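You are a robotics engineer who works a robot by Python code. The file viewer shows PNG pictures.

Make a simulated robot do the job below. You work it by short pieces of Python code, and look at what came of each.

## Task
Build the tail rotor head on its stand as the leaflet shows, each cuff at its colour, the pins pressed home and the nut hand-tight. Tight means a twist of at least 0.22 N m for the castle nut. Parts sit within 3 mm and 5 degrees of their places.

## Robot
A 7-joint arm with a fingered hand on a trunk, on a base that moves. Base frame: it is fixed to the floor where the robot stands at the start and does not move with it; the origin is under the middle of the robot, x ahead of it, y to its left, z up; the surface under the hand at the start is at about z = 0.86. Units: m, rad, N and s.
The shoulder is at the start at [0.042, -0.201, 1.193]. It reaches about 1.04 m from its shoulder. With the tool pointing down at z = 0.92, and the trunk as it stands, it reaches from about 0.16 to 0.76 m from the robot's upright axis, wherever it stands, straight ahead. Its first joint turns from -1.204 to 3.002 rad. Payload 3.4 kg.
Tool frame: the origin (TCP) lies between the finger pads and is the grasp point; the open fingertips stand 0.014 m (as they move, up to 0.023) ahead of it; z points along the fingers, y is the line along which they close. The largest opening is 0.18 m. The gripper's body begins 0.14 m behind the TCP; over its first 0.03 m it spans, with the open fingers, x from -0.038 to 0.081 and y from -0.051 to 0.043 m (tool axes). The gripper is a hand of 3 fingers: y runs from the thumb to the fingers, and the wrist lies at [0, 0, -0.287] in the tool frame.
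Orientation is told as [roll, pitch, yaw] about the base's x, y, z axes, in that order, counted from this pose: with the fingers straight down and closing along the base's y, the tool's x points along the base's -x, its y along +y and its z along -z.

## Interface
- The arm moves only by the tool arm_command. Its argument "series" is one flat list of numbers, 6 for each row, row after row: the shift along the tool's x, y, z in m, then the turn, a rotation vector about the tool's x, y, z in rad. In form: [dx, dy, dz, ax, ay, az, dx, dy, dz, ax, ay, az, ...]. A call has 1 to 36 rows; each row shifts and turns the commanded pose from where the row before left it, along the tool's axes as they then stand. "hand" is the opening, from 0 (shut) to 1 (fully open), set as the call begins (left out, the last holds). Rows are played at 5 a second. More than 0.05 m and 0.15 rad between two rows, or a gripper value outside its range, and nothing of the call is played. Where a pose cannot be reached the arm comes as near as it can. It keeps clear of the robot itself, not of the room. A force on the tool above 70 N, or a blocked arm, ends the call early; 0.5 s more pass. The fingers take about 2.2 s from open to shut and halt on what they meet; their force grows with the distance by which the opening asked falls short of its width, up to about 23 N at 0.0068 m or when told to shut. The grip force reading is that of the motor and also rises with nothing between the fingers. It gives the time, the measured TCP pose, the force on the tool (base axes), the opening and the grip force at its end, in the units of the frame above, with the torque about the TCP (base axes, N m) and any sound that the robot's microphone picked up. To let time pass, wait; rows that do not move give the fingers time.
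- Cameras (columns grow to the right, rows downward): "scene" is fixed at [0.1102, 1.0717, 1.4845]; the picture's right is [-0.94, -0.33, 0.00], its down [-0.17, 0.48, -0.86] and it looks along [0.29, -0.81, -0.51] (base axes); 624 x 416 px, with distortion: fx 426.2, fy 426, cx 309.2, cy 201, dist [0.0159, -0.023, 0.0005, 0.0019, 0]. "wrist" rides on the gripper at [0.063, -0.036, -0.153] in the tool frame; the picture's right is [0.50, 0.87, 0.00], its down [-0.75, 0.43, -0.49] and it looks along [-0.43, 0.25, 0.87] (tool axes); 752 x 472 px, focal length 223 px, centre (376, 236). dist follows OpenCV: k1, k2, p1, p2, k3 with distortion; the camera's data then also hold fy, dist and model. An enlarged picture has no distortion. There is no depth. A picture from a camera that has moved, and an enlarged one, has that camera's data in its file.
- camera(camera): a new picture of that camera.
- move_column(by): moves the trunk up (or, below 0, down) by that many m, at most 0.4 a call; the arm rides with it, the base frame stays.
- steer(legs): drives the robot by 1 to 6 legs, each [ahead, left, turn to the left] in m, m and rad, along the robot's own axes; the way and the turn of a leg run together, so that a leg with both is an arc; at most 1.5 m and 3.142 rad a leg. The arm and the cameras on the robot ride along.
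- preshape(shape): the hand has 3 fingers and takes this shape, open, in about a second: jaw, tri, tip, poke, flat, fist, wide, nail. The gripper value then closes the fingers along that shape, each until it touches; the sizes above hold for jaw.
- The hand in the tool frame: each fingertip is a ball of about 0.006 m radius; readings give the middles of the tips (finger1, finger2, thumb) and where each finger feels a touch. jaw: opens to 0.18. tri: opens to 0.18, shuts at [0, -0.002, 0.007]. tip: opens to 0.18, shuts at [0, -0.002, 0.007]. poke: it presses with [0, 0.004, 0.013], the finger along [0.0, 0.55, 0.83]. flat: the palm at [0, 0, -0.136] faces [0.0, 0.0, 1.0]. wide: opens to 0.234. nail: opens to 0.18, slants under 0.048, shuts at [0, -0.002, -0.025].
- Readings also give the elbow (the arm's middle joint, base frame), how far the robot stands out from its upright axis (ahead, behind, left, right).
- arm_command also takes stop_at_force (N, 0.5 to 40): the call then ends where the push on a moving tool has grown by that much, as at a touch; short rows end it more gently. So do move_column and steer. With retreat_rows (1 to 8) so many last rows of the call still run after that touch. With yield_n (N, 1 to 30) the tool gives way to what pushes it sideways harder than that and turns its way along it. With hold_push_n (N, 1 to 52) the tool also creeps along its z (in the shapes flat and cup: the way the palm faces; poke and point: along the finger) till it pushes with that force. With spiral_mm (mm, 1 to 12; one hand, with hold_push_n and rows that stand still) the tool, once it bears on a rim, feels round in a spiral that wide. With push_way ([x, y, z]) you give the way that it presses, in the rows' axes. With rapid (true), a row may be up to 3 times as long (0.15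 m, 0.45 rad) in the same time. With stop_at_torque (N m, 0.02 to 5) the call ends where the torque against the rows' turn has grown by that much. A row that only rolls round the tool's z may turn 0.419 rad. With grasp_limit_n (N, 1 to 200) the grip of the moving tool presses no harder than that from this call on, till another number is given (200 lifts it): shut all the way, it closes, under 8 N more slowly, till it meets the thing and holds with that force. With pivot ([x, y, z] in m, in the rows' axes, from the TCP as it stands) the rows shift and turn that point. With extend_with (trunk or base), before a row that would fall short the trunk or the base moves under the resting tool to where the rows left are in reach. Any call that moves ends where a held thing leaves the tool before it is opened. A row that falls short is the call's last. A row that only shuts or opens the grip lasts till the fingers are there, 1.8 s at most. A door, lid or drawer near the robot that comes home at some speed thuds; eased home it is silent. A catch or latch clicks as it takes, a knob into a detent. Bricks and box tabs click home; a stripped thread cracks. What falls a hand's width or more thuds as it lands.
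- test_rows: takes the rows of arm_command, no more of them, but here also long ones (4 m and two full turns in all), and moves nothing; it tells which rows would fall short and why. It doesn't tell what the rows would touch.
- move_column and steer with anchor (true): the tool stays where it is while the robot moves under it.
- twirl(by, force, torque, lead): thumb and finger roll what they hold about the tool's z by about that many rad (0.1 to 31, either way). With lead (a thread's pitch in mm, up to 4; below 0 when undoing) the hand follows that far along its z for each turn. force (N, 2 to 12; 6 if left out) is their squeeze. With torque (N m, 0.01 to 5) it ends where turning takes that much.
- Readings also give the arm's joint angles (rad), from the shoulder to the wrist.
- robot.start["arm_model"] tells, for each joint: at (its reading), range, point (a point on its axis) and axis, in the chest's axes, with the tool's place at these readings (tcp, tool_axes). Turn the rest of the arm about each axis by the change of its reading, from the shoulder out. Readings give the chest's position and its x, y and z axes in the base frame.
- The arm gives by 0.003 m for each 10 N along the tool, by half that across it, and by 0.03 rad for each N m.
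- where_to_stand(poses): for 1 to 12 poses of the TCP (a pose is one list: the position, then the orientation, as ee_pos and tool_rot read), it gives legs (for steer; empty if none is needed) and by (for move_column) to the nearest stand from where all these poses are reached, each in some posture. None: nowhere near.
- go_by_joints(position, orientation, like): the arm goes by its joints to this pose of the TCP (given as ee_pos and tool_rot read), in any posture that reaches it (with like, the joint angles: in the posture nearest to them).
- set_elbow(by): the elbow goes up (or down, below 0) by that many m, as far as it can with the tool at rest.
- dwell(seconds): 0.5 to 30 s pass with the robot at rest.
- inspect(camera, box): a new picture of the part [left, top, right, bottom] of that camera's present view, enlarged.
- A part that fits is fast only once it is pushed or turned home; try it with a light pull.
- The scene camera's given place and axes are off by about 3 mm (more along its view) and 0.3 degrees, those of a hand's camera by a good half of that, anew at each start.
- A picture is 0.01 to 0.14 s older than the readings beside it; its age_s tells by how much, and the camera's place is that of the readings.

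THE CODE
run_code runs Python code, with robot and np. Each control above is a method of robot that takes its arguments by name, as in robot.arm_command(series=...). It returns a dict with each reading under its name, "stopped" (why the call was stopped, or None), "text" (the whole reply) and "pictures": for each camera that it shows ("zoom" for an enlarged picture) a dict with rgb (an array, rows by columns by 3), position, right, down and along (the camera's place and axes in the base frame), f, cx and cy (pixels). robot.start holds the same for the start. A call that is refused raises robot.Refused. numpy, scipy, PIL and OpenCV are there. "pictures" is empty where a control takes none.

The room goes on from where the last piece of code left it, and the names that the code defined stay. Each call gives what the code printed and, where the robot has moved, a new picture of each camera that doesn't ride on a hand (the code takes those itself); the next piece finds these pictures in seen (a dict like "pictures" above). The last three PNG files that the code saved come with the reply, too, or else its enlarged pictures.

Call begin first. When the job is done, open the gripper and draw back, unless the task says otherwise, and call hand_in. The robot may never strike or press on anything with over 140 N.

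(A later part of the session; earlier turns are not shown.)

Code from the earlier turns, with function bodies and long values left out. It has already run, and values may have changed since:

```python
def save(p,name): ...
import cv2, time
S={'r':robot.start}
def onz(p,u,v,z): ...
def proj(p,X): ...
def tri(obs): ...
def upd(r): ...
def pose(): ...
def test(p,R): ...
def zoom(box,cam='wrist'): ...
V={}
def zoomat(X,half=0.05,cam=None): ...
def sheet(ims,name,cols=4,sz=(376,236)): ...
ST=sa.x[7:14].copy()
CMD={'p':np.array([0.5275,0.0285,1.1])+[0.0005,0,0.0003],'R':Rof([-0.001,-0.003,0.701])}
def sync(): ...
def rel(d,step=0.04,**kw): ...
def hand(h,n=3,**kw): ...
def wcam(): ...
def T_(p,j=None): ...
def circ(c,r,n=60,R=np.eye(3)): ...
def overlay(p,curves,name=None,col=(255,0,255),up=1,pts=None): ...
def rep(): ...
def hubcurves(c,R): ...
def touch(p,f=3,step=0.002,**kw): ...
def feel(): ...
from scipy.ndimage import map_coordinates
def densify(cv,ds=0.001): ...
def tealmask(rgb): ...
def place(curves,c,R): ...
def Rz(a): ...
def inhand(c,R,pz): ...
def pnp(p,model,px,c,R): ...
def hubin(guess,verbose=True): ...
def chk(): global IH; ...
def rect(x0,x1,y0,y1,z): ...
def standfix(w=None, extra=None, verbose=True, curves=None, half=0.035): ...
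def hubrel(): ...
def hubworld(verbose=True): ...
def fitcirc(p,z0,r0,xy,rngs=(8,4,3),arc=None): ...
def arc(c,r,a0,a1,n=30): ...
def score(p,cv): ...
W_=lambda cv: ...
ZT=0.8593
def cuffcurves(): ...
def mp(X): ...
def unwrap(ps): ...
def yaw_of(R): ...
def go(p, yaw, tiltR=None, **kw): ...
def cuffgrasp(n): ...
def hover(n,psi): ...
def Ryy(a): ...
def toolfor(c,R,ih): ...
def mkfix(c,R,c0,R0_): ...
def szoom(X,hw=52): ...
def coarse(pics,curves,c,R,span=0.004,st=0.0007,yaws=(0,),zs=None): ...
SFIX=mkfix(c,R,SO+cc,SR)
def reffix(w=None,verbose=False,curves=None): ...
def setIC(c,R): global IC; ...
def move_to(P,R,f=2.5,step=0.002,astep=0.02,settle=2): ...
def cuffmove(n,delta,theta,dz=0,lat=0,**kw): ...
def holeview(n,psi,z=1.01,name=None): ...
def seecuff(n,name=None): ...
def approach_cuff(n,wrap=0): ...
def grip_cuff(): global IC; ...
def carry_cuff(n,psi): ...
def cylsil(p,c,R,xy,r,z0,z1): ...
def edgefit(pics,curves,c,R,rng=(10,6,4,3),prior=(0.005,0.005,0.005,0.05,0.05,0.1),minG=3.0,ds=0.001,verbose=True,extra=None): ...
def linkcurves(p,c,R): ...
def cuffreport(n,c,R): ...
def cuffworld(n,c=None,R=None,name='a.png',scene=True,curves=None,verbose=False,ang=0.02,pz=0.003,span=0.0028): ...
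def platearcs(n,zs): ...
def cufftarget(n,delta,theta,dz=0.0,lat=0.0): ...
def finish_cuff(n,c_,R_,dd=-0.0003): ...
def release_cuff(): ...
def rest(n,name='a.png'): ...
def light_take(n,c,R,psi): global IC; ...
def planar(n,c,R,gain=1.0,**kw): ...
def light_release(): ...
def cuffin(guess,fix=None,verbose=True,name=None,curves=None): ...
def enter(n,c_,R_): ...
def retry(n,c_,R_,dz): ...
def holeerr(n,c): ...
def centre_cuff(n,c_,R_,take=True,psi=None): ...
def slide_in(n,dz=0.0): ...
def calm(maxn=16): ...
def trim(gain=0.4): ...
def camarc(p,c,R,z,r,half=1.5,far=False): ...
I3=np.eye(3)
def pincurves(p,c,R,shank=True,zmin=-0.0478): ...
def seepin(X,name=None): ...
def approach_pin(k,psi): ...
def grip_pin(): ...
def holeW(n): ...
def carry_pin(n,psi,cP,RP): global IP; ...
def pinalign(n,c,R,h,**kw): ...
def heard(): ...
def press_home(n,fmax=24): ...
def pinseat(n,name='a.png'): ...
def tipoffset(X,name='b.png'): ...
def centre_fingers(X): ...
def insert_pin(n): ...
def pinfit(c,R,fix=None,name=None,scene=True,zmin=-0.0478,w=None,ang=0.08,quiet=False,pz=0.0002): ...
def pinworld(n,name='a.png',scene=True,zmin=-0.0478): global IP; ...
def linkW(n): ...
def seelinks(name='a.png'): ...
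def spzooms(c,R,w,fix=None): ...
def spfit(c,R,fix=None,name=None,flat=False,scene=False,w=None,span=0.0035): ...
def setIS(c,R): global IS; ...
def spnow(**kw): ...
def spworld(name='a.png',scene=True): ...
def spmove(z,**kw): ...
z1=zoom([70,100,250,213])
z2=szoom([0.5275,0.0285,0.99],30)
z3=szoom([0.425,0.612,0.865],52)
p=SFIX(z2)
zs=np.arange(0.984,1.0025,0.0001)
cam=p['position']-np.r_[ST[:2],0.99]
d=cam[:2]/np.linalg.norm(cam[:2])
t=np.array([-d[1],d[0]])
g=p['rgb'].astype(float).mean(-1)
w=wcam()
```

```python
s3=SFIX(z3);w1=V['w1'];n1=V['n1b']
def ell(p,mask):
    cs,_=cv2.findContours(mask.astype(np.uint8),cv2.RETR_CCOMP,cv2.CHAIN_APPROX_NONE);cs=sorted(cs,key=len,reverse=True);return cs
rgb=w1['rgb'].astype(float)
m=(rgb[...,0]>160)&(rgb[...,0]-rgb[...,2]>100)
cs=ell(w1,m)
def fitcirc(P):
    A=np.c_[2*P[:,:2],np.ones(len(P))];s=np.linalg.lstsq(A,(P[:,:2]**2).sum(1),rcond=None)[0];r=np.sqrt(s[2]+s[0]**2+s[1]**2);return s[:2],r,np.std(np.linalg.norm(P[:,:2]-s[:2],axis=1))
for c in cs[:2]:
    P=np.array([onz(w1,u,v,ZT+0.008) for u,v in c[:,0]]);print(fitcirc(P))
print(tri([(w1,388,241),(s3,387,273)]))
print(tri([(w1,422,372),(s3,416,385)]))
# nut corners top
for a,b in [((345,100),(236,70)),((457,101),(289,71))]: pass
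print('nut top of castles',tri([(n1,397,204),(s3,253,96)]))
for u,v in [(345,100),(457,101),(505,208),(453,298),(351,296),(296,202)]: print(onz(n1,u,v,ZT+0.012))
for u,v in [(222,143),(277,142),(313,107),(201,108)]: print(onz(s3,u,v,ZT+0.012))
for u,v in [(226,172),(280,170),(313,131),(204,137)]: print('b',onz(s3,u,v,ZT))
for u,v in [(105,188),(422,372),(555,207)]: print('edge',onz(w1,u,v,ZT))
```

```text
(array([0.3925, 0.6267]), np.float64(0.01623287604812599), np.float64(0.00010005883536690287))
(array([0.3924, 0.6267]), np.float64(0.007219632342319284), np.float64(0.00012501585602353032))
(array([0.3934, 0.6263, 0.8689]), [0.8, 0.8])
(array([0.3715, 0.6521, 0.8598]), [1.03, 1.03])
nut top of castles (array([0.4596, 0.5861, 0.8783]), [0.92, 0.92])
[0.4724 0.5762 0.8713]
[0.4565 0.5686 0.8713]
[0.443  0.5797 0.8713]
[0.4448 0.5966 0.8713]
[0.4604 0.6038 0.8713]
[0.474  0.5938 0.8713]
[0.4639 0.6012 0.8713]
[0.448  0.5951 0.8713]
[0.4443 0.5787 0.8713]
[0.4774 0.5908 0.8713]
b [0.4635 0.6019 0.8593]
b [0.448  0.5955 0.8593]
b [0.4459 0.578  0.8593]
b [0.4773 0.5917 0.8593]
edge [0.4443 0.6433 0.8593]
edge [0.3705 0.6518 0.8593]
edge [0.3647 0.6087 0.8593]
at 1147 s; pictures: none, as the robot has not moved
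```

```python
go([0.3925,0.6267,0.96],1.745,step=0.02)
r=robot.preshape(shape='nail');upd(r);print(r['text']);
ims=[]
for h in (0.26,0.24,0.18):
    hand(h,8);feel()
    p=szoom(pose()[0]+[0,0,0.02],45);ims.append(p['rgb'])
ims.append(wcam()['rgb'])
sheet(ims,'a.png',2,(624,416))
```

```text
t: 1149.3
ee_pos: [0.3913, 0.6279, 0.9582]
tool_rot: [-0.002, -0.003, 1.747]
force: [-0.3, 0.4, 0.0]
ft_torque: [0.01, 0.0, 0.0]
grip_width: 0.1782
gripper_force: 0.0
shape: nail
fingertips: [[0.0828, 0.0484, 0.0072], [-0.0825, 0.0478, 0.0076], [-0.0005, -0.096, 0.0072]]
joint angles: [1.333, -0.143, -1.574, 1.443, -1.819, 1.569, 1.408]
elbow: [0.4267, 0.2741, 1.2545]
trunk travel left (down, up): [-0.452, 0.091]
robot x, y, heading: [0.0429, 0.3864, 0.004]
stands out: [0.481, 0.284, 0.323, 0.269]
chest position: [0.0449, 0.3859, 1.3452]
chest axes: [[1.0, 0.0004, -0.0074], [-0.0004, 1.0, 0.0007], [0.0074, -0.0006, 1.0]]
t 1152.9 pos [0.3913 0.6279 0.9582] rot [-0.002, -0.003, 1.747] F [-0.01, -0.04, 0.24] T [0.04, 0.0, -0.01] w 0.0462 gf 0.1 
   tips [[0.026, 0.0142, -0.0247], [-0.0253, 0.0149, -0.0254], [0.0001, -0.0289, -0.0255]] 
   touch None 
t 1154.7 pos [0.3913 0.6279 0.9582] rot [-0.002, -0.003, 1.747] F [0.1, -0.07, 0.1] T [0.02, -0.04, 0.04] w 0.043 gf 0.1 
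   tips [[0.0242, 0.0148, -0.0254], [-0.025, 0.0146, -0.025], [-0.0004, -0.0288, -0.0245]] 
   touch None 
t 1156.7 pos [0.3913 0.6279 0.9582] rot [-0.002, -0.003, 1.747] F [-0.17, -0.06, 0.06] T [0.03, -0.02, 0.02] w 0.0322 gf 0.0 
   tips [[0.0187, 0.0116, -0.0254], [-0.0191, 0.0115, -0.0248], [-0.0003, -0.0218, -0.0254]] 
   touch None
at 1157 s; pictures: scene, a.png
```

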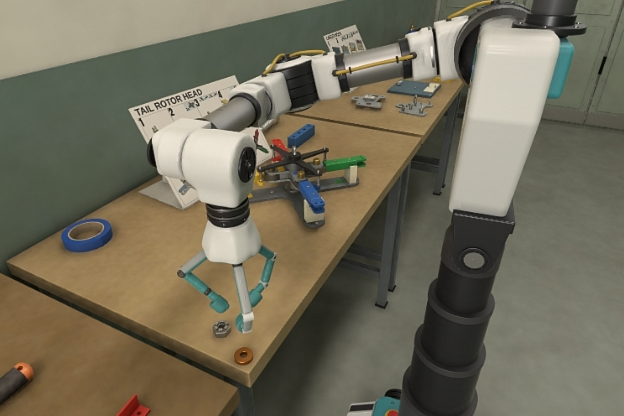

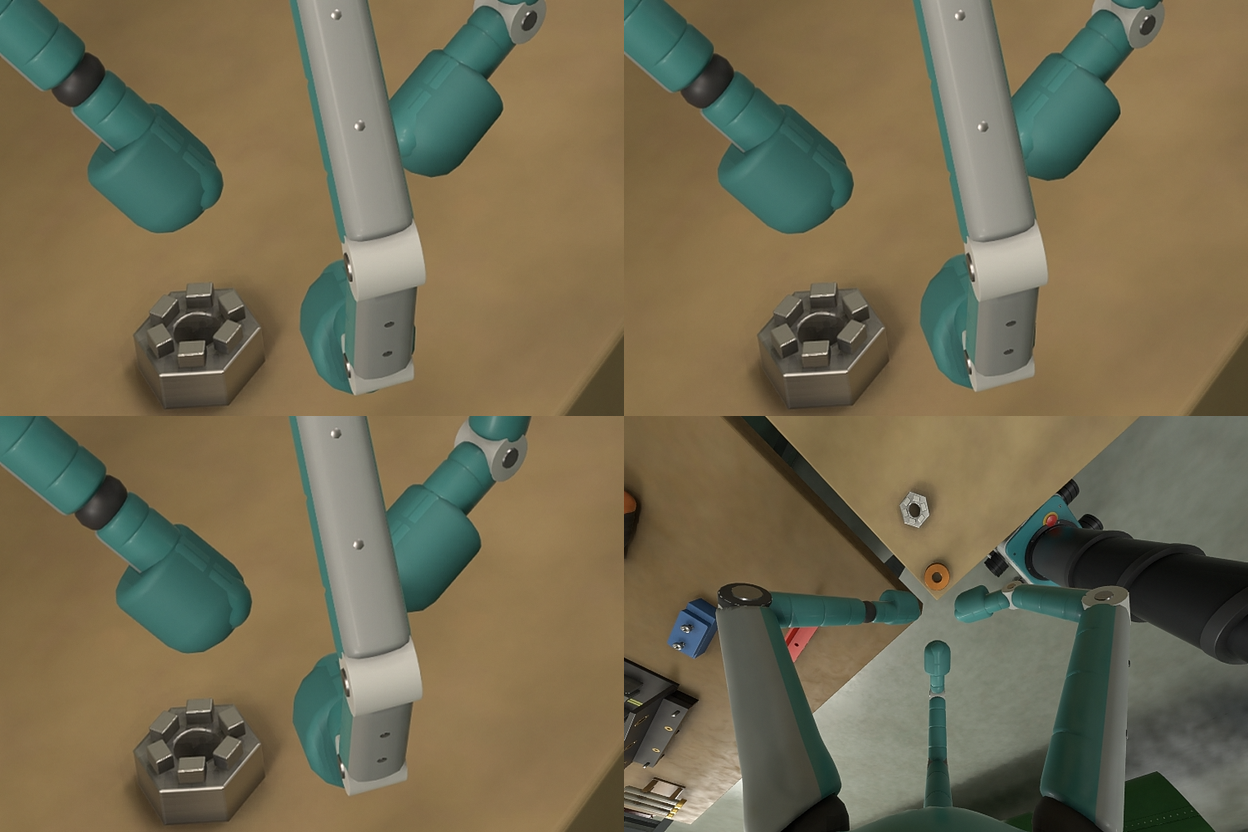

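```python
hand(0.24,4)
go([0.42,0.53,0.90],1.745,step=0.02);go([0.42,0.53,0.862],1.745,step=0.008);calm();feel()
print(touch([0.42,0.53,0.835],f=2,step=0.002));feel()
p=szoom(pose()[0]+[0,0,0.02],45);save(p,'a.png')
P,R=pose();print([(P+R@np.array(t)).round(4) for t in S['r']['fingertips']])
sync();rel([0,0,0.03],step=0.008)
```

```text
t 1162.8 pos [0.4186 0.5301 0.861 ] rot [-0.003, -0.001, 1.748] F [-0.14, -0.09, -0.11] T [0.0, 0.02, 0.01] w 0.0434 gf 0.1 
   tips [[0.0243, 0.014, -0.0243], [-0.0246, 0.014, -0.0251], [0.0, -0.0275, -0.0245]] 
   touch None 
STOPPED: stopped in row 12: the force on the tool changed by as much as was asked; the commanded pose now lies on the row's line, as far along as the tool got
{'stopped': "stopped in row 12: the force on the tool changed by as much as was asked; the commanded pose now lies on the row's line, as far along as the tool got", 'text': "t: 1165.7\nee_pos: [0.4175, 0.5322, 0.8426]\ntool_rot: [-0.005, -0.002, 1.749]\nforce: [0.3, -0.2, 1.3]\nft_torque: [0.0, -0.01, -0.01]\ngrip_width: 0.0434\ngripper_force: 0.1\nshape: nail\nfingertips: [[0.0243, 0.0143, -0.0245], [-0.0246, 0.014, -0.0251], [0.0, -0.0275, -0.0245]]\ntouch: [-, -, [0.0007, -0.0277, -0.0164]]\njoint angles: [1.204, 0.099, -1.693, 1.529, -1.946, 1.403, 1.307]\nelbow: [0.4214, 0.1814, 1.2026]\njoints allow a turn about the tool's z of: [2.269, -4.363]\ntrunk travel left (down, up): [-0.451, 0.091]\nrobot x, y, heading: [0.0428, 0.3864, 0.004]\nstands out: [0.49, 0.284, 0.269, 0.277]\nchest position: [0.0438, 0.3849, 1.3454]\nchest axes: [[1.0, 0.0004, -0.0075], [-0.0004, 1.0, 0.0017], [0.0075, -0.0017, 1.0]]\nstopped in row 12: the force on the tool changed by as much as was asked; the commanded pose now lies on the row's line, as far along as the tool got",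 't': 1165.7, 'ee_pos': [0.4175, 0.5322, 0.8426], 'tool_rot': [-0.005, -0.002, 1.749], 'force': [0.3, -0.2, 1.3], 'ft_torque': [0.0, -0.01, -0.01], 'grip_width': 0.0434, 'gripper_force': 0.1, 'shape': 'nail', 'fingertips': [[0.0243, 0.0143, -0.0245], [-0.0246, 0.014, -0.0251], [0.0, -0.0275, -0.0245]], 'touch': [None, None, [0.0007, -0.0277, -0.0164]], 'joint angles': [1.204, 0.099, -1.693, 1.529, -1.946, 1.403, 1.307], 'elbow': [0.4214, 0.1814, 1.2026], "joints allow a turn about the tool's z of": [2.269, -4.363], 'trunk travel left (down, up)': [-0.451, 0.091], 'robot x, y, heading': [0.0428, 0.3864, 0.004], 'stands out': [0.49, 0.284, 0.269, 0.277], 'chest position': [0.0438, 0.3849, 1.3454], 'chest axes': [[1.0, 0.0004, -0.0075], [-0.0004, 1.0, 0.0017], [0.0075, -0.0017, 1.0]], 'stopped in row 12': "the force on the tool changed by as much as was asked; the commanded pose now lies on the row's line, as far along as the tool got", 'pictures': {}}
t 1165.7 pos [0.4175 0.5322 0.8426] rot [-0.005, -0.002, 1.749] F [0.3, -0.2, 1.3] T [0.0, -0.01, -0.01] w 0.0434 gf 0.1 
   tips [[0.0243, 0.0143, -0.0245], [-0.0246, 0.014, -0.0251], [0.0, -0.0275, -0.0245]] 
   touch [None, None, [0.0007, -0.0277, -0.0164]] 
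[array([0.4076, 0.5057, 0.867 ]), array([0.3992, 0.5539, 0.8677]), array([0.4445, 0.537 , 0.8672])]
at 1168 s; pictures: scene, a.png
```

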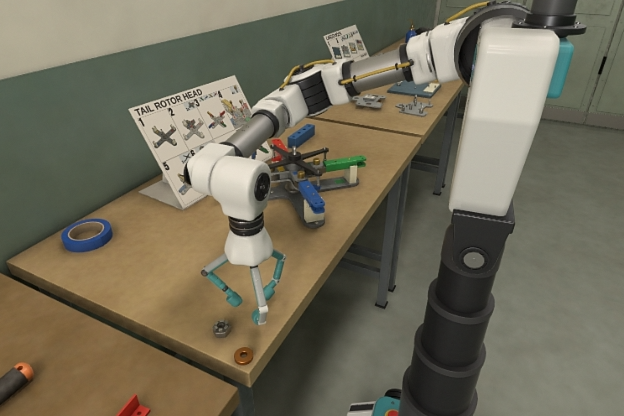

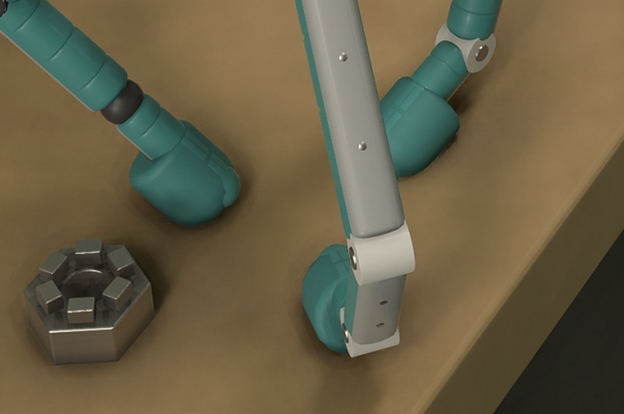

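```python
go([0.41,0.56,0.95],1.745,step=0.02)
r=robot.preshape(shape='tip');upd(r)
hand(0.25,10);feel()
go([0.3925,0.6267,0.93],1.745,step=0.02);trim();go([0.3925,0.6267,0.895],1.745,step=0.008);calm();feel();rep()
w=wcam();V['w2']=T_(zoomat([0.3925,0.6267,0.868],0.035,w));save(V['w2'],'a.png')
V['w2s']=SFIX(szoom([0.3925,0.6267,0.875],45));save(V['w2s'],'b.png')
```

```text
t 1174.7 pos [0.4098 0.5588 0.9495] rot [0.0, 0.006, 1.75] F [0.02, -0.07, 0.04] T [-0.01, -0.02, -0.02] w 0.0451 gf 0.1 
   tips [[0.024, 0.0138, 0.0069], [-0.0241, 0.0138, 0.0074], [0.0, -0.0276, 0.0064]] 
   touch None 
t 1179.9 pos [0.3932 0.6255 0.8956] rot [0.003, 0.007, 1.739] F [0.01, -0.02, 0.02] T [-0.03, 0.0, 0.03] w 0.0451 gf 0.0 
   tips [[0.024, 0.0138, 0.0069], [-0.0248, 0.014, 0.0062], [0.0, -0.0276, 0.0064]] 
   touch None 
1179.9 [ 0.7 -1.2  0.6 -7.4  1.8 -6. ] [0.044, 0.3864, 1.345] [0.0074, -0.0007, 1.0] [0.0429, 0.3864, 0.004] [1.253, -0.145, -1.644, 1.377, -1.88, 1.494, 1.377]
at 1180 s; pictures: scene, a.png, b.png
```

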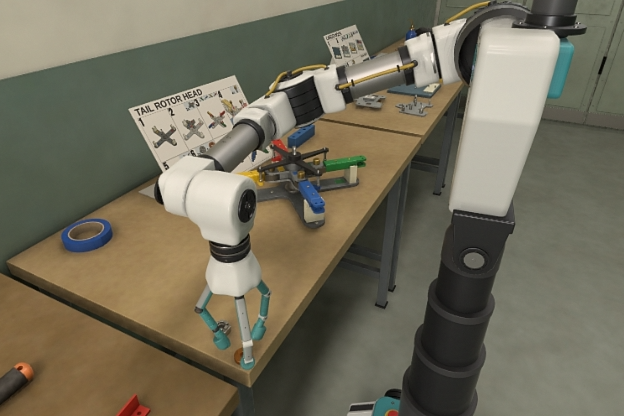

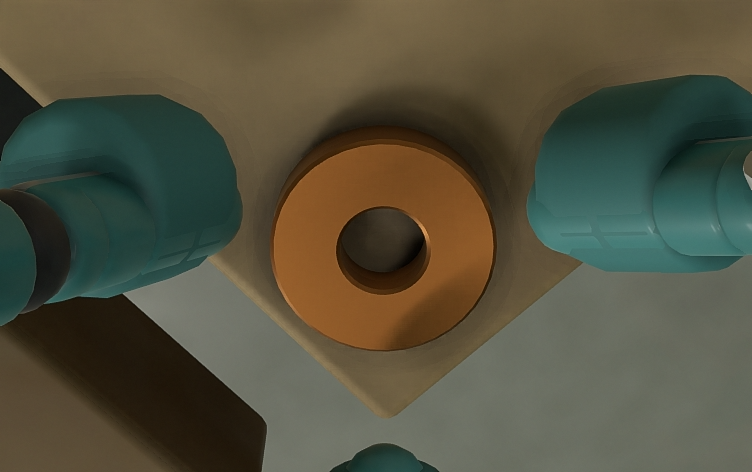

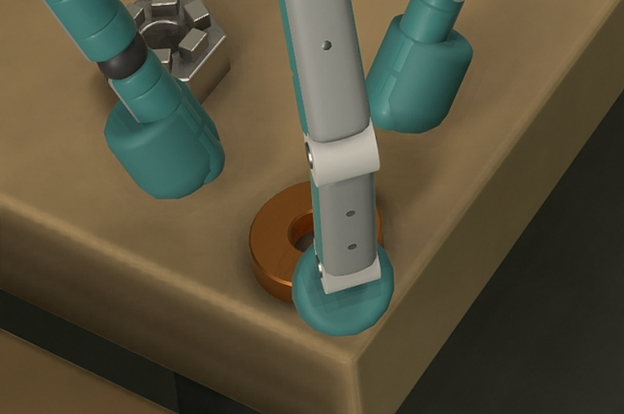

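```python
def washcircles(p,z,thr=None):
    rgb=cv2.GaussianBlur(p['rgb'].astype(np.float32),(0,0),1)
    m=(rgb[...,0]>1.35*rgb[...,1])&(rgb[...,0]>thr)
    return m
WC=[circ([0,0,0.0095],0.0163),circ([0,0,0.0095],0.0072)]
def wextra(p,c,R): return [camarc(p,c,R,0.0007,0.017,1.2)]
c,R=coarse([V['w2']],WC,np.array([0.3925,0.6267,ZT]),I3,span=0.003,zs=np.array([0.]))
c,R=edgefit([V['w2']],WC,c,R,rng=(5,4,3),prior=(0.003,0.003,0.0002,0.001,0.001,0.001))
print(c)
overlay(V['w2'],place(WC+wextra(V['w2'],c,R)+[circ([0,0,0.0007],0.0065)],c,R),'a.png')
W0=c.copy()
P,Rr=pose();print(P,CMD['p'])
```

```text
edgefit n 150 inl 101 med 0.28 dx [ 0.3  0.3 -0.1 -0.1 -0.  -0. ]
[0.3926 0.6261 0.8592]
[0.3932 0.6255 0.8956] [0.3925 0.6267 0.895 ]
at 1180 s; pictures: a.png
```

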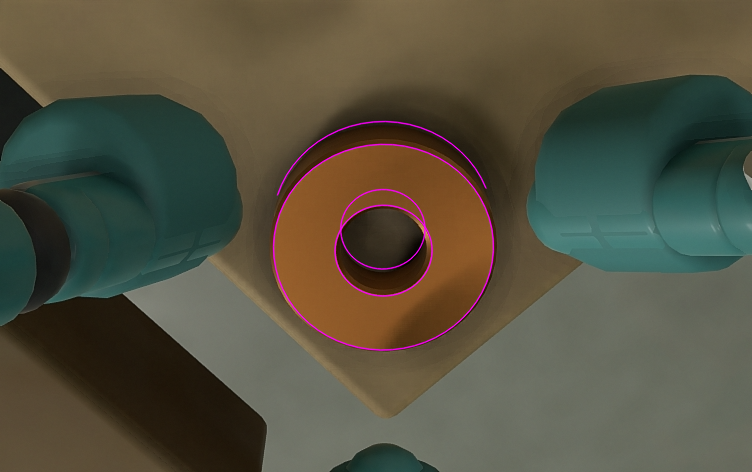

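```python
def wmodel(h,ro=0.017,ch=0.0007,ri=0.0065):
    return [circ([0,0,h],ro-ch),circ([0,0,h],ri+ch)]
ims=[]
for h in (0.007,0.008,0.009):
    c,R=edgefit([s3],wmodel(h),np.array([0.3932,0.627,ZT+0.0095-h]),I3,rng=(5,4,3),prior=(0.003,0.003,0.0002,0.001,0.001,0.001))
    im=overlay(s3,place(wmodel(h)+[camarc(s3,c,R,0.0,0.017,1.4),camarc(s3,c,R,0,0.0065,1.0,True)],c,R),up=3)
    ims.append(im[640:1060,930:1400]);print(c)
im=cv2.resize(s3['rgb'],None,fx=3,fy=3,interpolation=cv2.INTER_CUBIC);ims.append(im[640:1060,930:1400])
sheet(ims,'a.png',2,(470,420))
```

```text
edgefit n 129 inl 97 med 0.41 dx [ 1.3 -0.6  0.  -0.2 -0.1 -0. ]
[0.3945 0.6264 0.8618]
edgefit n 129 inl 97 med 0.41 dx [ 1.3 -0.6  0.  -0.2 -0.1 -0. ]
[0.3945 0.6264 0.8608]
edgefit n 129 inl 97 med 0.41 dx [ 1.3 -0.6  0.  -0.2 -0.1 -0. ]
[0.3945 0.6264 0.8598]
at 1180 s; pictures: a.png
```

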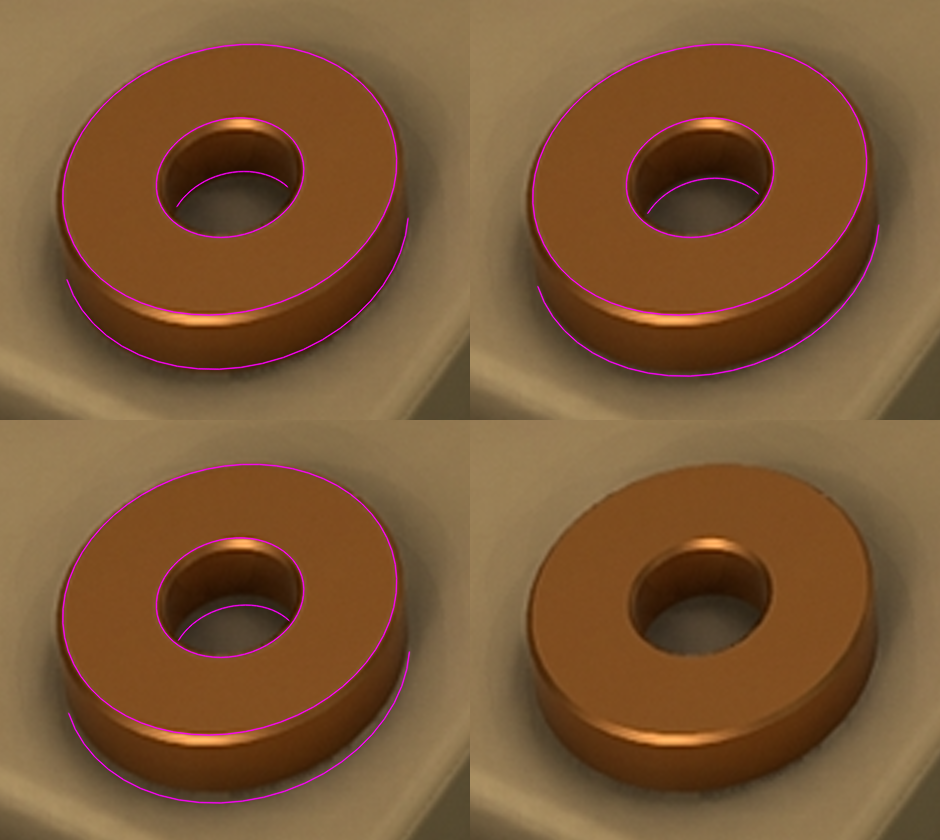

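```python
tgt=np.array([0.3926,0.6264])
e=pose()[0]-CMD['p'];print(e)
go([*(tgt-0.5*e[:2]),0.879],1.745,step=0.004);calm();feel()
r=touch([*CMD['p'][:2],0.868],f=2,step=0.001);feel()
V['w3']=T_(zoomat([0.3925,0.6267,0.868],0.035));save(V['w3'],'a.png')
c,R=edgefit([V['w3']],wmodel(0.008),W0,I3,rng=(9,5,4,3),prior=(0.003,0.003,0.0002,0.001,0.001,0.001));print(c)
P,Rr=pose();print(P+Rr@[0,0,0.007])
```

```text
[ 0.0007 -0.0012  0.0006]
t 1182.4 pos [0.3911 0.626  0.88  ] rot [0.004, 0.004, 1.74] F [0.21, -0.27, 0.07] T [-0.03, -0.02, 0.0] w 0.0451 gf 0.1 
   tips [[0.024, 0.0138, 0.0069], [-0.0248, 0.014, 0.0062], [0.0, -0.0276, 0.0064]] 
   touch None 
STOPPED: stopped in row 7: the force on the tool changed by as much as was asked; the commanded pose now lies on the row's line, as far along as the tool got
t 1184.4 pos [0.3934 0.6253 0.8751] rot [0.004, 0.004, 1.74] F [0.2, 0.3, 0.8] T [0.01, 0.01, -0.05] w 0.0461 gf 0.1 
   tips [[0.024, 0.0138, 0.0069], [-0.0248, 0.014, 0.0062], [0.0002, -0.0288, 0.0072]] 
   touch None 
edgefit n 154 inl 128 med 0.4 dx [-0.5 -0.3  0.3  0.2  0.2  0. ]
[0.3922 0.6258 0.8595]
[0.3934 0.6253 0.8681]
at 1184 s; pictures: scene, a.png
```

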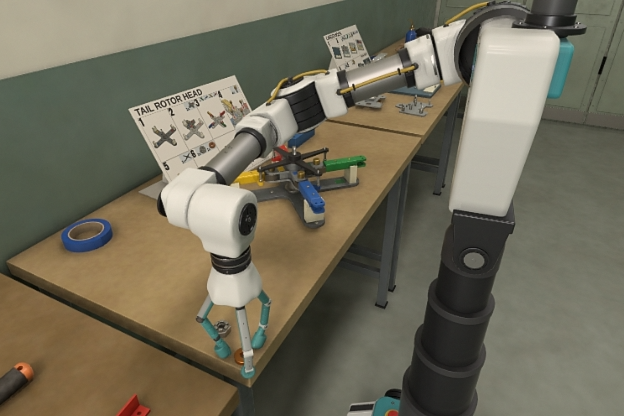

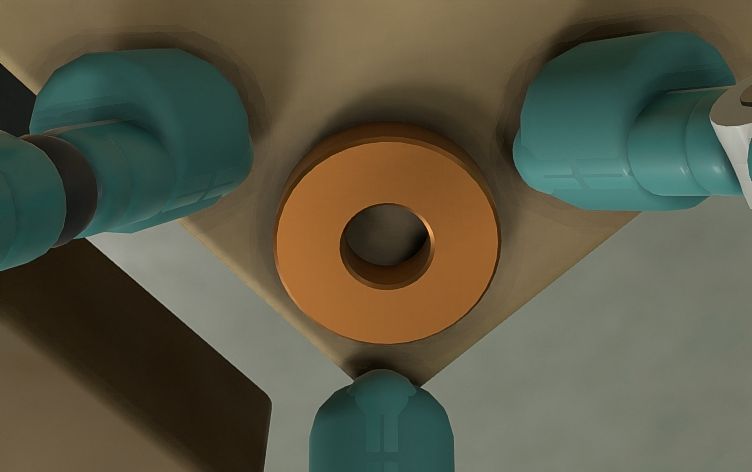

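```python
r=robot.arm_command(series=[0]*6*8,hold_push_n=4);upd(r);feel()
r=robot.arm_command(series=[0]*6*10,hold_push_n=3,hand=0,grasp_limit_n=7);upd(r);feel();print(r['stopped'])
V['w4']=T_(zoomat([0.3925,0.6267,0.868],0.035));save(V['w4'],'a.png')
p=SFIX(szoom([0.3925,0.6267,0.868],35));save(p,'b.png')
```

```text
t 1186.2 pos [0.3928 0.6267 0.8736] rot [0.006, 0.003, 1.74] F [0.44, 0.18, 4.27] T [0.06, 0.07, 0.0] w 0.0445 gf 0.0 
   tips [[0.0245, 0.0154, 0.0076], [-0.0248, 0.014, 0.0062], [0.0002, -0.0288, 0.0072]] 
   touch [[0.0256, 0.0131, 0.0154], [-0.0259, 0.0131, 0.0148], None] 
t 1188.8 pos [0.3937 0.625  0.8745] rot [0.004, 0.004, 1.74] F [-0.18, 0.16, 2.74] T [-0.02, 0.03, 0.02] w 0.0296 gf 6.5 
   tips [[0.0164, 0.0102, 0.0072], [-0.0182, 0.0099, 0.0067], [0.0004, -0.0191, 0.007]] 
   touch [[0.0141, 0.0093, 0.0095], [-0.0155, 0.0081, 0.0074], [-0.0008, -0.015, 0.0065]] 
None
at 1189 s; pictures: scene, a.png, b.png
```

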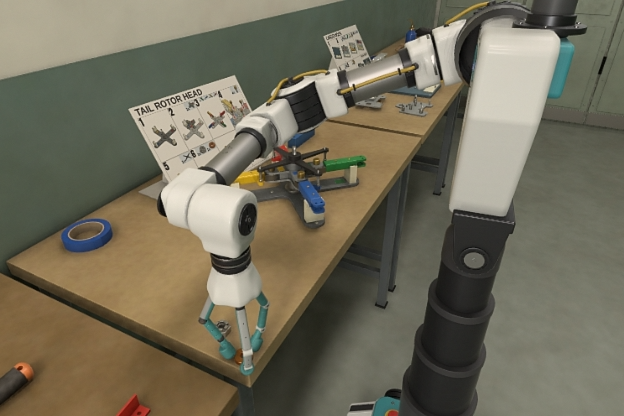

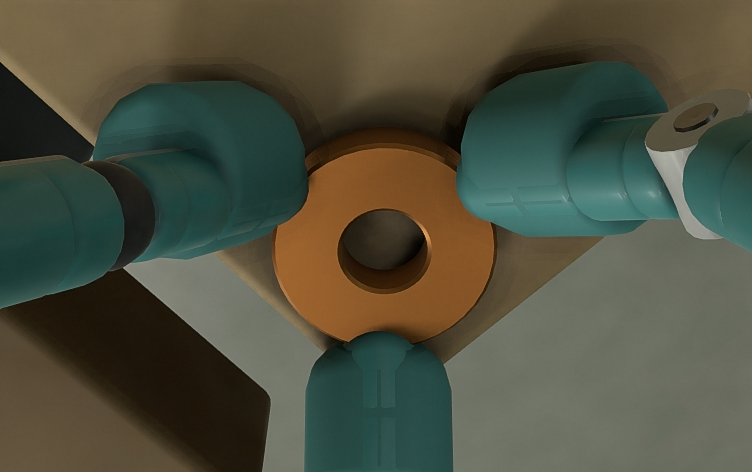

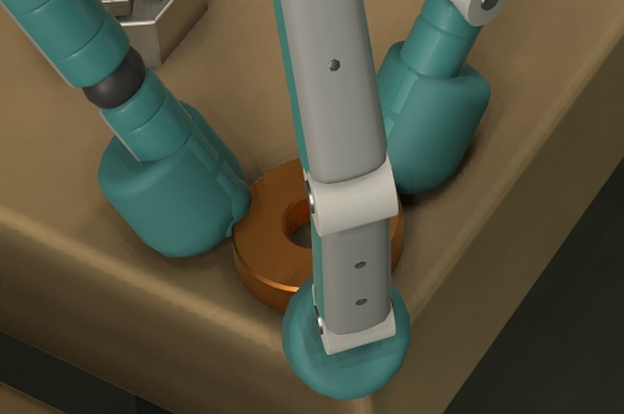

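```python
def wfit(c0,R0=I3,tiltprior=0.05,zp=0.003,name=None,p=None,v=True):
    p=p or T_(zoomat(c0+R0@[0,0,0.008],0.035))
    c,R=coarse([p],wmodel(0.008),c0,R0,span=0.0028,zs=np.array([-0.001,0,0.001]))
    c,R=edgefit([p],wmodel(0.008),c,R,rng=(5,4,3),prior=(0.003,0.003,zp,tiltprior,tiltprior,0.001),verbose=v,extra=lambda p,c,R:[camarc(p,c,R,0.0007,0.017,0.6),camarc(p,c,R,0.0007,0.0065,0.9,True)])
    if name: overlay(p,place(wmodel(0.008)+[camarc(p,c,R,0.0007,0.017,0.6),camarc(p,c,R,0.0007,0.0065,0.9,True)],c,R),name)
    return c,R,p
c,R,_=wfit(W0,p=V['w4']);ihw0=inhand(c,R,V['w4']['pose']);print(c,R[:,2],ihw0[0])
sync();rel([0,0,0.007],step=0.0015);feel()
P,Rr=pose();c,R,p=wfit(P+Rr@ihw0[0],name='a.png');ihw=inhand(c,R,p['pose']);print(c,R[:,2],ihw[0])
r=robot.dwell(seconds=3);upd(r);feel()
c,R,p=wfit(P+Rr@ihw0[0]);ihw=inhand(c,R,p['pose']);print(c,R[:,2],ihw[0])
p=SFIX(szoom([0.3925,0.6267,0.872],35));save(p,'b.png')
```

```text
edgefit n 152 inl 126 med 0.35 dx [ 0.  -0.4  0.8 -3.3 -3.3 -0. ]
[0.3919 0.6264 0.86  ] [-0.0033  0.0033  1.    ] [-0.0017  0.0014  0.0145]
t 1190.8 pos [0.3936 0.6255 0.8792] rot [0.004, 0.004, 1.74] F [0.18, -0.21, -1.01] T [0.01, 0.0, -0.01] w 0.029 gf 6.9 
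   tips [[0.0164, 0.0102, 0.0072], [-0.0182, 0.0099, 0.0067], [0.0004, -0.0191, 0.007]] 
   touch [[0.0136, 0.009, 0.0071], [-0.0149, 0.0082, 0.0071], [-0.0015, -0.0152, 0.0071]] 
edgefit n 165 inl 149 med 0.41 dx [  0.1   0.2   0.1  13.5 -13.7  -0. ]
[0.3919 0.6264 0.8658] [-0.0137 -0.0135  0.9998] [-0.0012  0.0014  0.0134]
t 1193.8 pos [0.3935 0.6255 0.8792] rot [0.004, 0.004, 1.74] F [-0.03, 0.09, -0.61] T [-0.03, 0.01, -0.03] w 0.029 gf 7.1 
   tips [[0.0164, 0.0102, 0.0072], [-0.0182, 0.0099, 0.0067], [0.0004, -0.0191, 0.007]] 
   touch [[0.0125, 0.0091, 0.0064], [-0.0149, 0.0084, 0.0073], [-0.0018, -0.0152, 0.007]] 
edgefit n 165 inl 146 med 0.4 dx [  0.1   0.2  -0.   13.7 -13.7   0. ]
[0.3919 0.6264 0.8657] [-0.0137 -0.0137  0.9998] [-0.0012  0.0014  0.0136]
at 1194 s; pictures: scene, a.png, b.png
```

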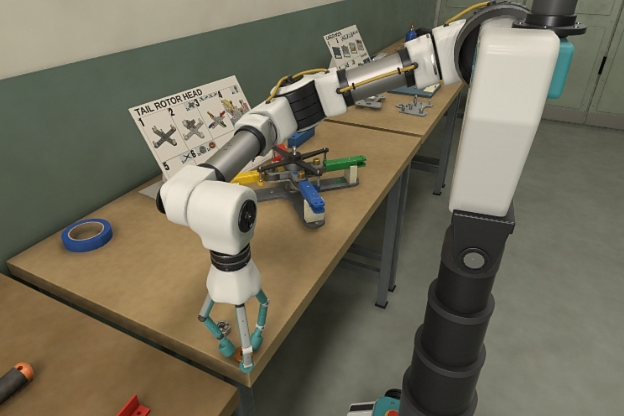

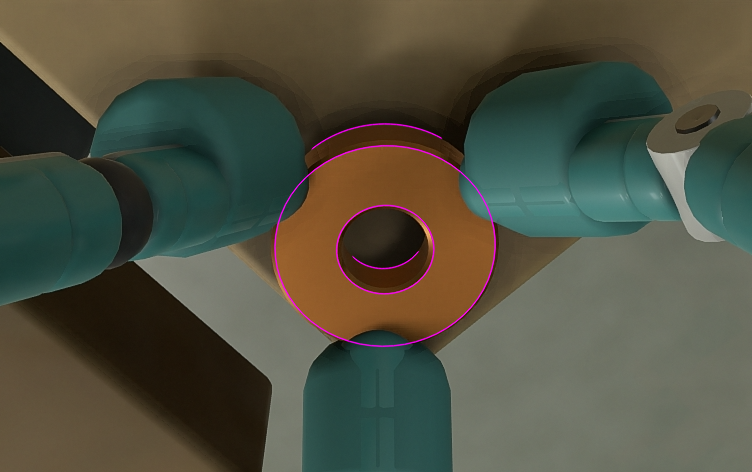

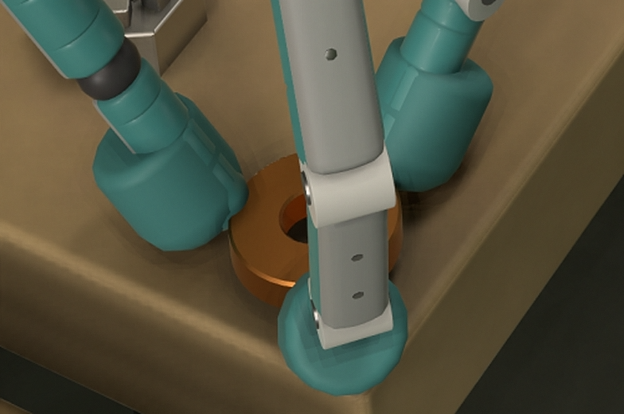

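```python
def chkw(name=None):
    P,Rr=pose();global ihw
    c,R,p=wfit(P+Rr@ihw[0],Rr@ihw[1],name=name,v=False);ihw=inhand(c,R,p['pose']);print('washer',c.round(4),R[:,2].round(3),'inhand',ihw[0].round(4),'w',S['r']['grip_width'],S['r']['stopped']);return c,R,p
rel([0.003,-0.012,0.008],step=0.003)
go([0.408,0.54,0.895],1.745,step=0.005);chkw()
go([0.47,0.42,0.895],2.1,step=0.006,astep=0.03);chkw()
go([0.54,0.29,0.895],2.48,step=0.006,astep=0.03);chkw('a.png');rep()
```

```text
washer [0.4061 0.5418 0.8791] [-0.021  0.014  1.   ] inhand [-0.001   0.0015  0.0146] w 0.0278 None
washer [0.469  0.4216 0.8782] [-0.007 -0.006  1.   ] inhand [-0.0008  0.0006  0.0147] w 0.0279 None
washer [0.5387 0.2909 0.8799] [-0.023 -0.036  0.999] inhand [-0.0004  0.0006  0.0138] w 0.03 None
1212.2 [-0.7  1.1 -1.3  1.1 -3.4 -4. ] [0.0448, 0.3829, 1.3446] [0.0077, -0.0037, 1.0] [0.0429, 0.3864, 0.004] [1.358, 0.635, -1.684, 1.611, -1.766, 1.337, 0.103]
at 1212 s; pictures: scene, a.png
```

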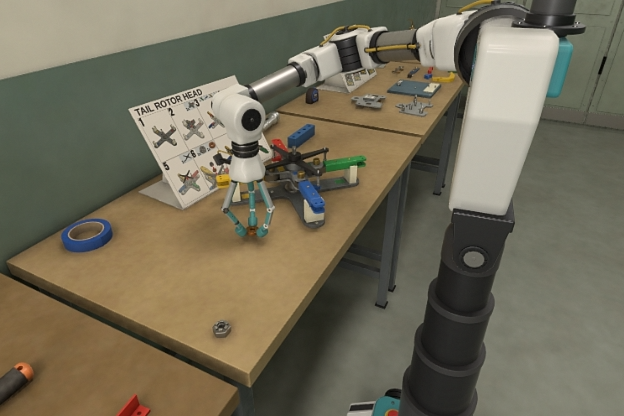

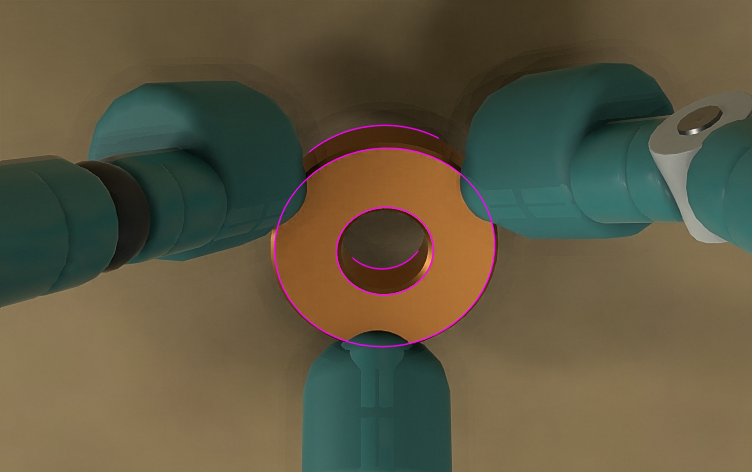

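```python
go([0.54,0.22,0.90],2.48,step=0.006)
go([0.54,0.19,1.03],2.48,step=0.006);chkw()
go([ST[0],ST[1],1.03],2.48,step=0.006);trim();go([ST[0],ST[1],1.026],2.48,step=0.002);calm();rep()
w=wcam();save(w,'a.png')
fix,pics=reffix(w,True)
P,Rr=pose();pw=fix(T_(zoomat(P+Rr@ihw[0],0.035,w)))
c,R,_=wfit(P+Rr@ihw[0],Rr@ihw[1],p=pw);print(c,R[:,2],'err',(c[:2]-ST[:2])*1000)
overlay(pw,place(wmodel(0.008),c,R)+[circ([*ST[:2],0.9824],0.0183),circ([*ST[:2],1.0055],0.005)],'b.png')
ps=SFIX(szoom([*ST[:2],1.005],30));overlay(ps,place(wmodel(0.008),c,R)+[circ([*ST[:2],0.9824],0.0183),circ([*ST[:2],1.0055],0.005)],'c.png',up=2)
```

```text
washer [0.5386 0.191  1.0151] [ 0.004 -0.028  1.   ] inhand [-0.0012  0.0007  0.0133] w 0.0294 None
1232.3 [-0.   1.3 -0.1  1.1 -3.4 -4. ] [0.0433, 0.3793, 1.3447] [0.0072, -0.0057, 1.0] [0.0429, 0.3864, 0.004] [1.559, 1.208, -1.618, 1.7, -1.59, 1.506, -0.415]
edgefit n 623 inl 493 med 0.39 dx [-0.3  0.4  0.7 -2.6 -2.3 -3.4]
ref shift [-0.3 -0.3  0.7] [-2.6 -2.3 -3.4]
edgefit n 165 inl 133 med 0.35 dx [ -0.1  -0.4  -0.8 -28.5 -11.3  -0. ]
[0.5267 0.0296 1.0118] [-0.0076  0.0003  1.    ] err [-0.7833  1.1571]
at 1232 s; pictures: scene, a.png, b.png, c.png
```

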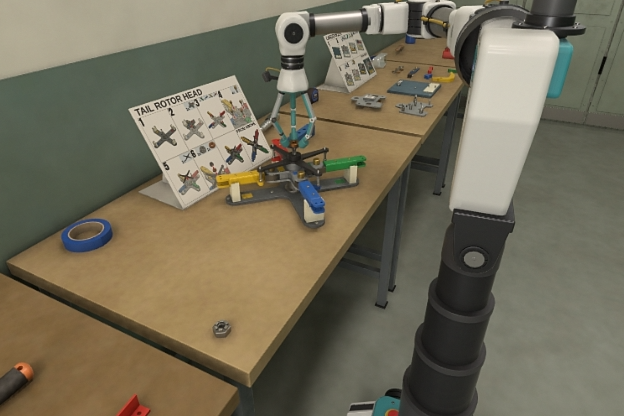

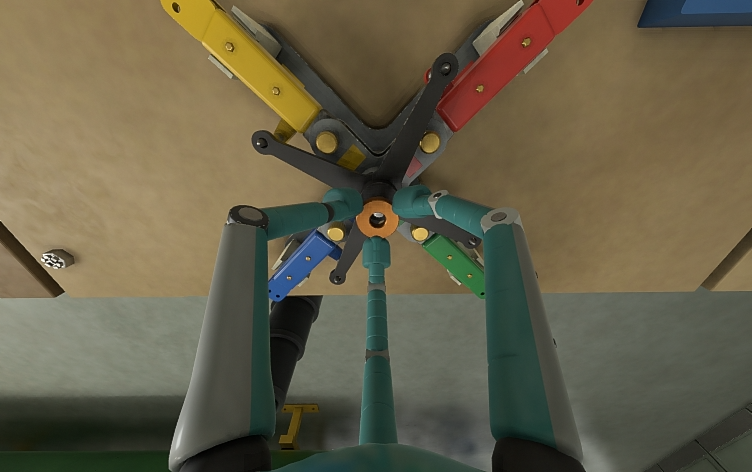

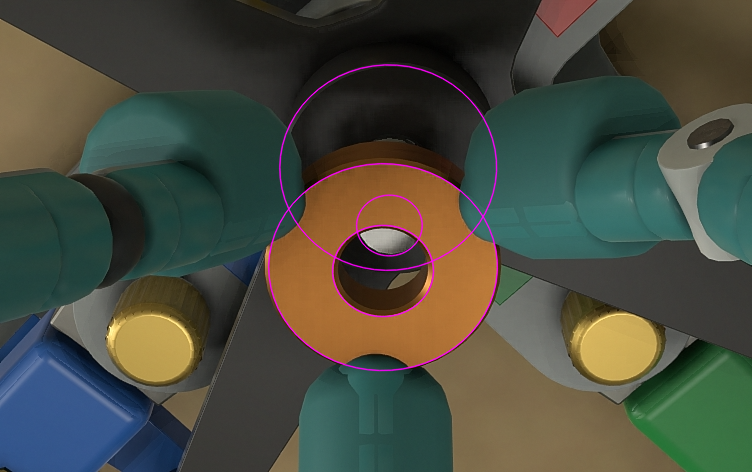

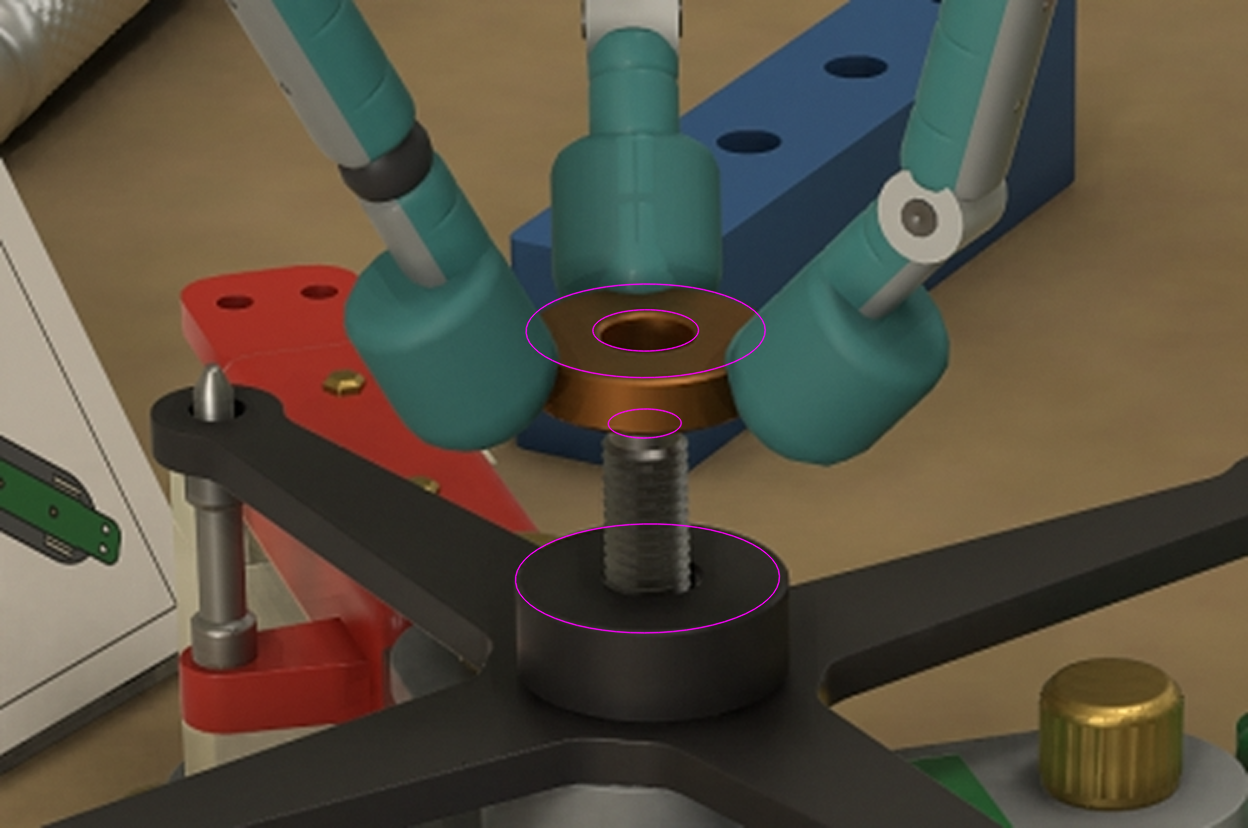

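```python
def washerr(name=None):
    w=wcam();fix,pics=reffix(w)
    P,Rr=pose();pw=fix(T_(zoomat(P+Rr@ihw[0],0.035,w)))
    c,R,_=wfit(P+Rr@ihw[0],Rr@ihw[1],p=pw,v=False);print('washer',c.round(4),R[:,2].round(3),'err',((c[:2]-ST[:2])*1000).round(2))
    if name: overlay(pw,place(wmodel(0.008),c,R)+[circ([*ST[:2],1.0055],0.005)],name)
    return c,R
rel([0.0008,-0.0012,-0.004],step=0.001);calm()
c,R=washerr('a.png');feel()
ps=SFIX(szoom([*ST[:2],1.005],30));overlay(ps,place(wmodel(0.008),c,R)+[circ([*ST[:2],1.0055],0.005)],'b.png')
```

```text
washer [0.528  0.0273 1.0066] [-0.03  -0.022  0.999] err [ 0.53 -1.21]
t 1236.1 pos [0.5279 0.0278 1.0219] rot [-0.003, 0.002, 2.476] F [0.07, 0.24, -0.49] T [-0.03, -0.01, -0.02] w 0.0281 gf 6.6 
   tips [[0.0172, 0.0117, 0.0063], [-0.0178, 0.0113, 0.0084], [0.0001, -0.0188, 0.0062]] 
   touch [[0.013, 0.0112, 0.0073], [-0.0152, 0.0093, 0.007], [-0.0015, -0.0152, 0.0075]]
at 1236 s; pictures: scene, a.png, b.png
```

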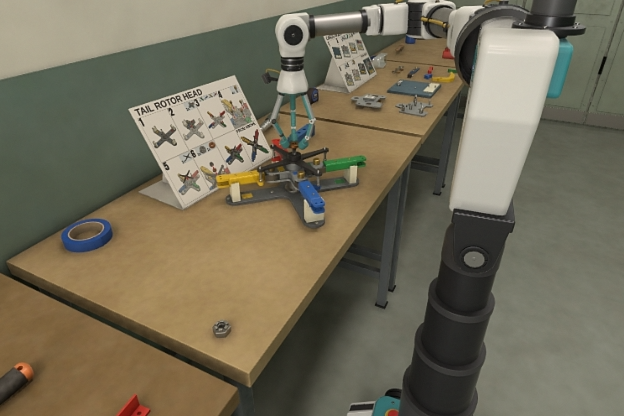

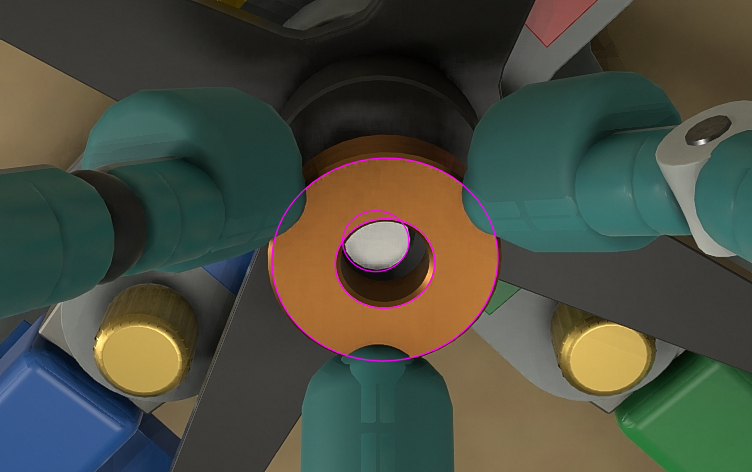

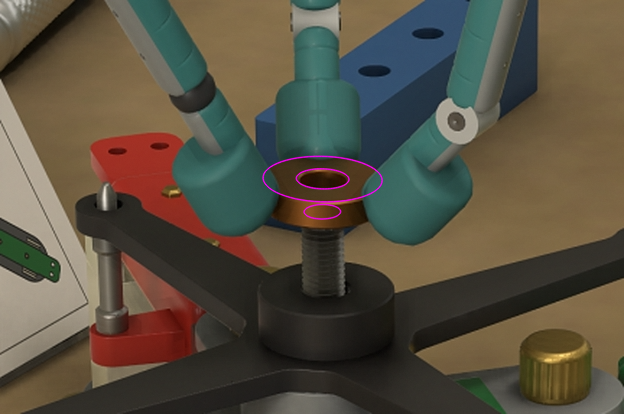

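```python
rel([-0.0003,0.0006,0],step=0.001)
r=touch(CMD['p']+[0,0,-0.008],f=1.5,step=0.001);feel()
c,R=washerr('a.png')
ps=SFIX(szoom([*ST[:2],1.0],30));save(ps,'b.png')
```

```text
t 1239.7 pos [0.5284 0.0291 1.0144] rot [-0.003, 0.002, 2.476] F [0.0, 0.1, -0.4] T [0.05, -0.05, -0.01] w 0.0281 gf 6.7 
   tips [[0.0172, 0.0117, 0.0063], [-0.0178, 0.0113, 0.0084], [0.0001, -0.0188, 0.0062]] 
   touch [[0.0128, 0.0099, 0.007], [-0.0151, 0.0093, 0.0069], [-0.0008, -0.015, 0.0075]] 
washer [0.5274 0.0282 0.9989] [-0.023 -0.028  0.999] err [-0.16 -0.23]
at 1240 s; pictures: scene, a.png, b.png
```

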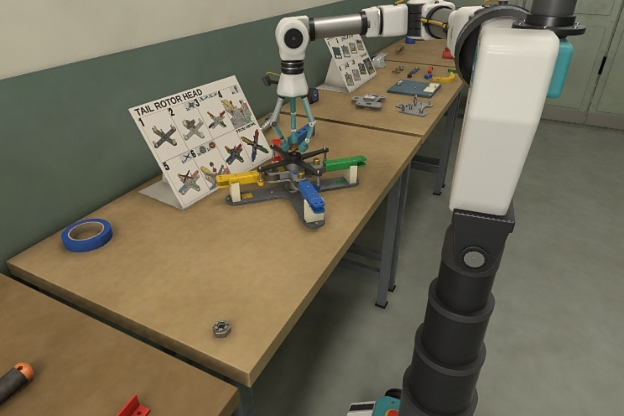

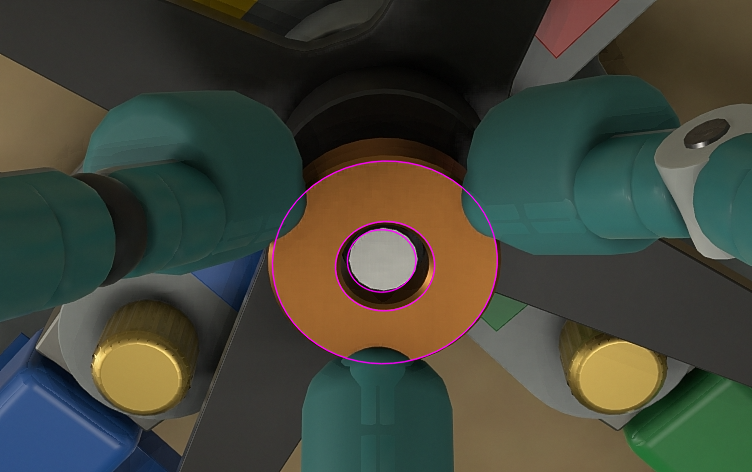

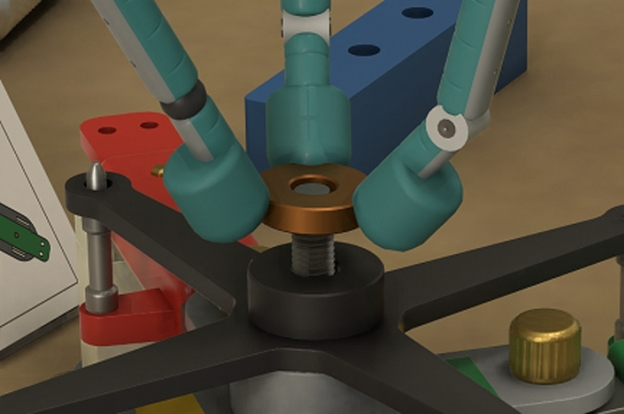

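```python
r=touch(CMD['p']+[0,0,-0.021],f=2.0,step=0.0012);feel()
c,R=washerr('a.png')
ps=SFIX(szoom([*ST[:2],0.99],30));save(ps,'b.png')
```

```text
STOPPED: stopped in row 16: the force on the tool changed by as much as was asked; the commanded pose now lies on the row's line, as far along as the tool got
t 1243.4 pos [0.5284 0.0289 0.9986] rot [-0.003, 0.002, 2.476] F [-0.2, 0.8, 0.0] T [0.01, 0.03, -0.01] w 0.0287 gf 7.3 
   tips [[0.0172, 0.0117, 0.0063], [-0.0178, 0.0113, 0.0062], [0.0001, -0.0188, 0.0062]] 
   touch [[0.013, 0.0104, 0.0075], [-0.0144, 0.0091, 0.0075], [-0.0013, -0.0148, 0.0065]] 
washer [0.5276 0.028  0.9829] [-0.005 -0.01   1.   ] err [ 0.06 -0.51]
at 1243 s; pictures: scene, a.png, b.png
```

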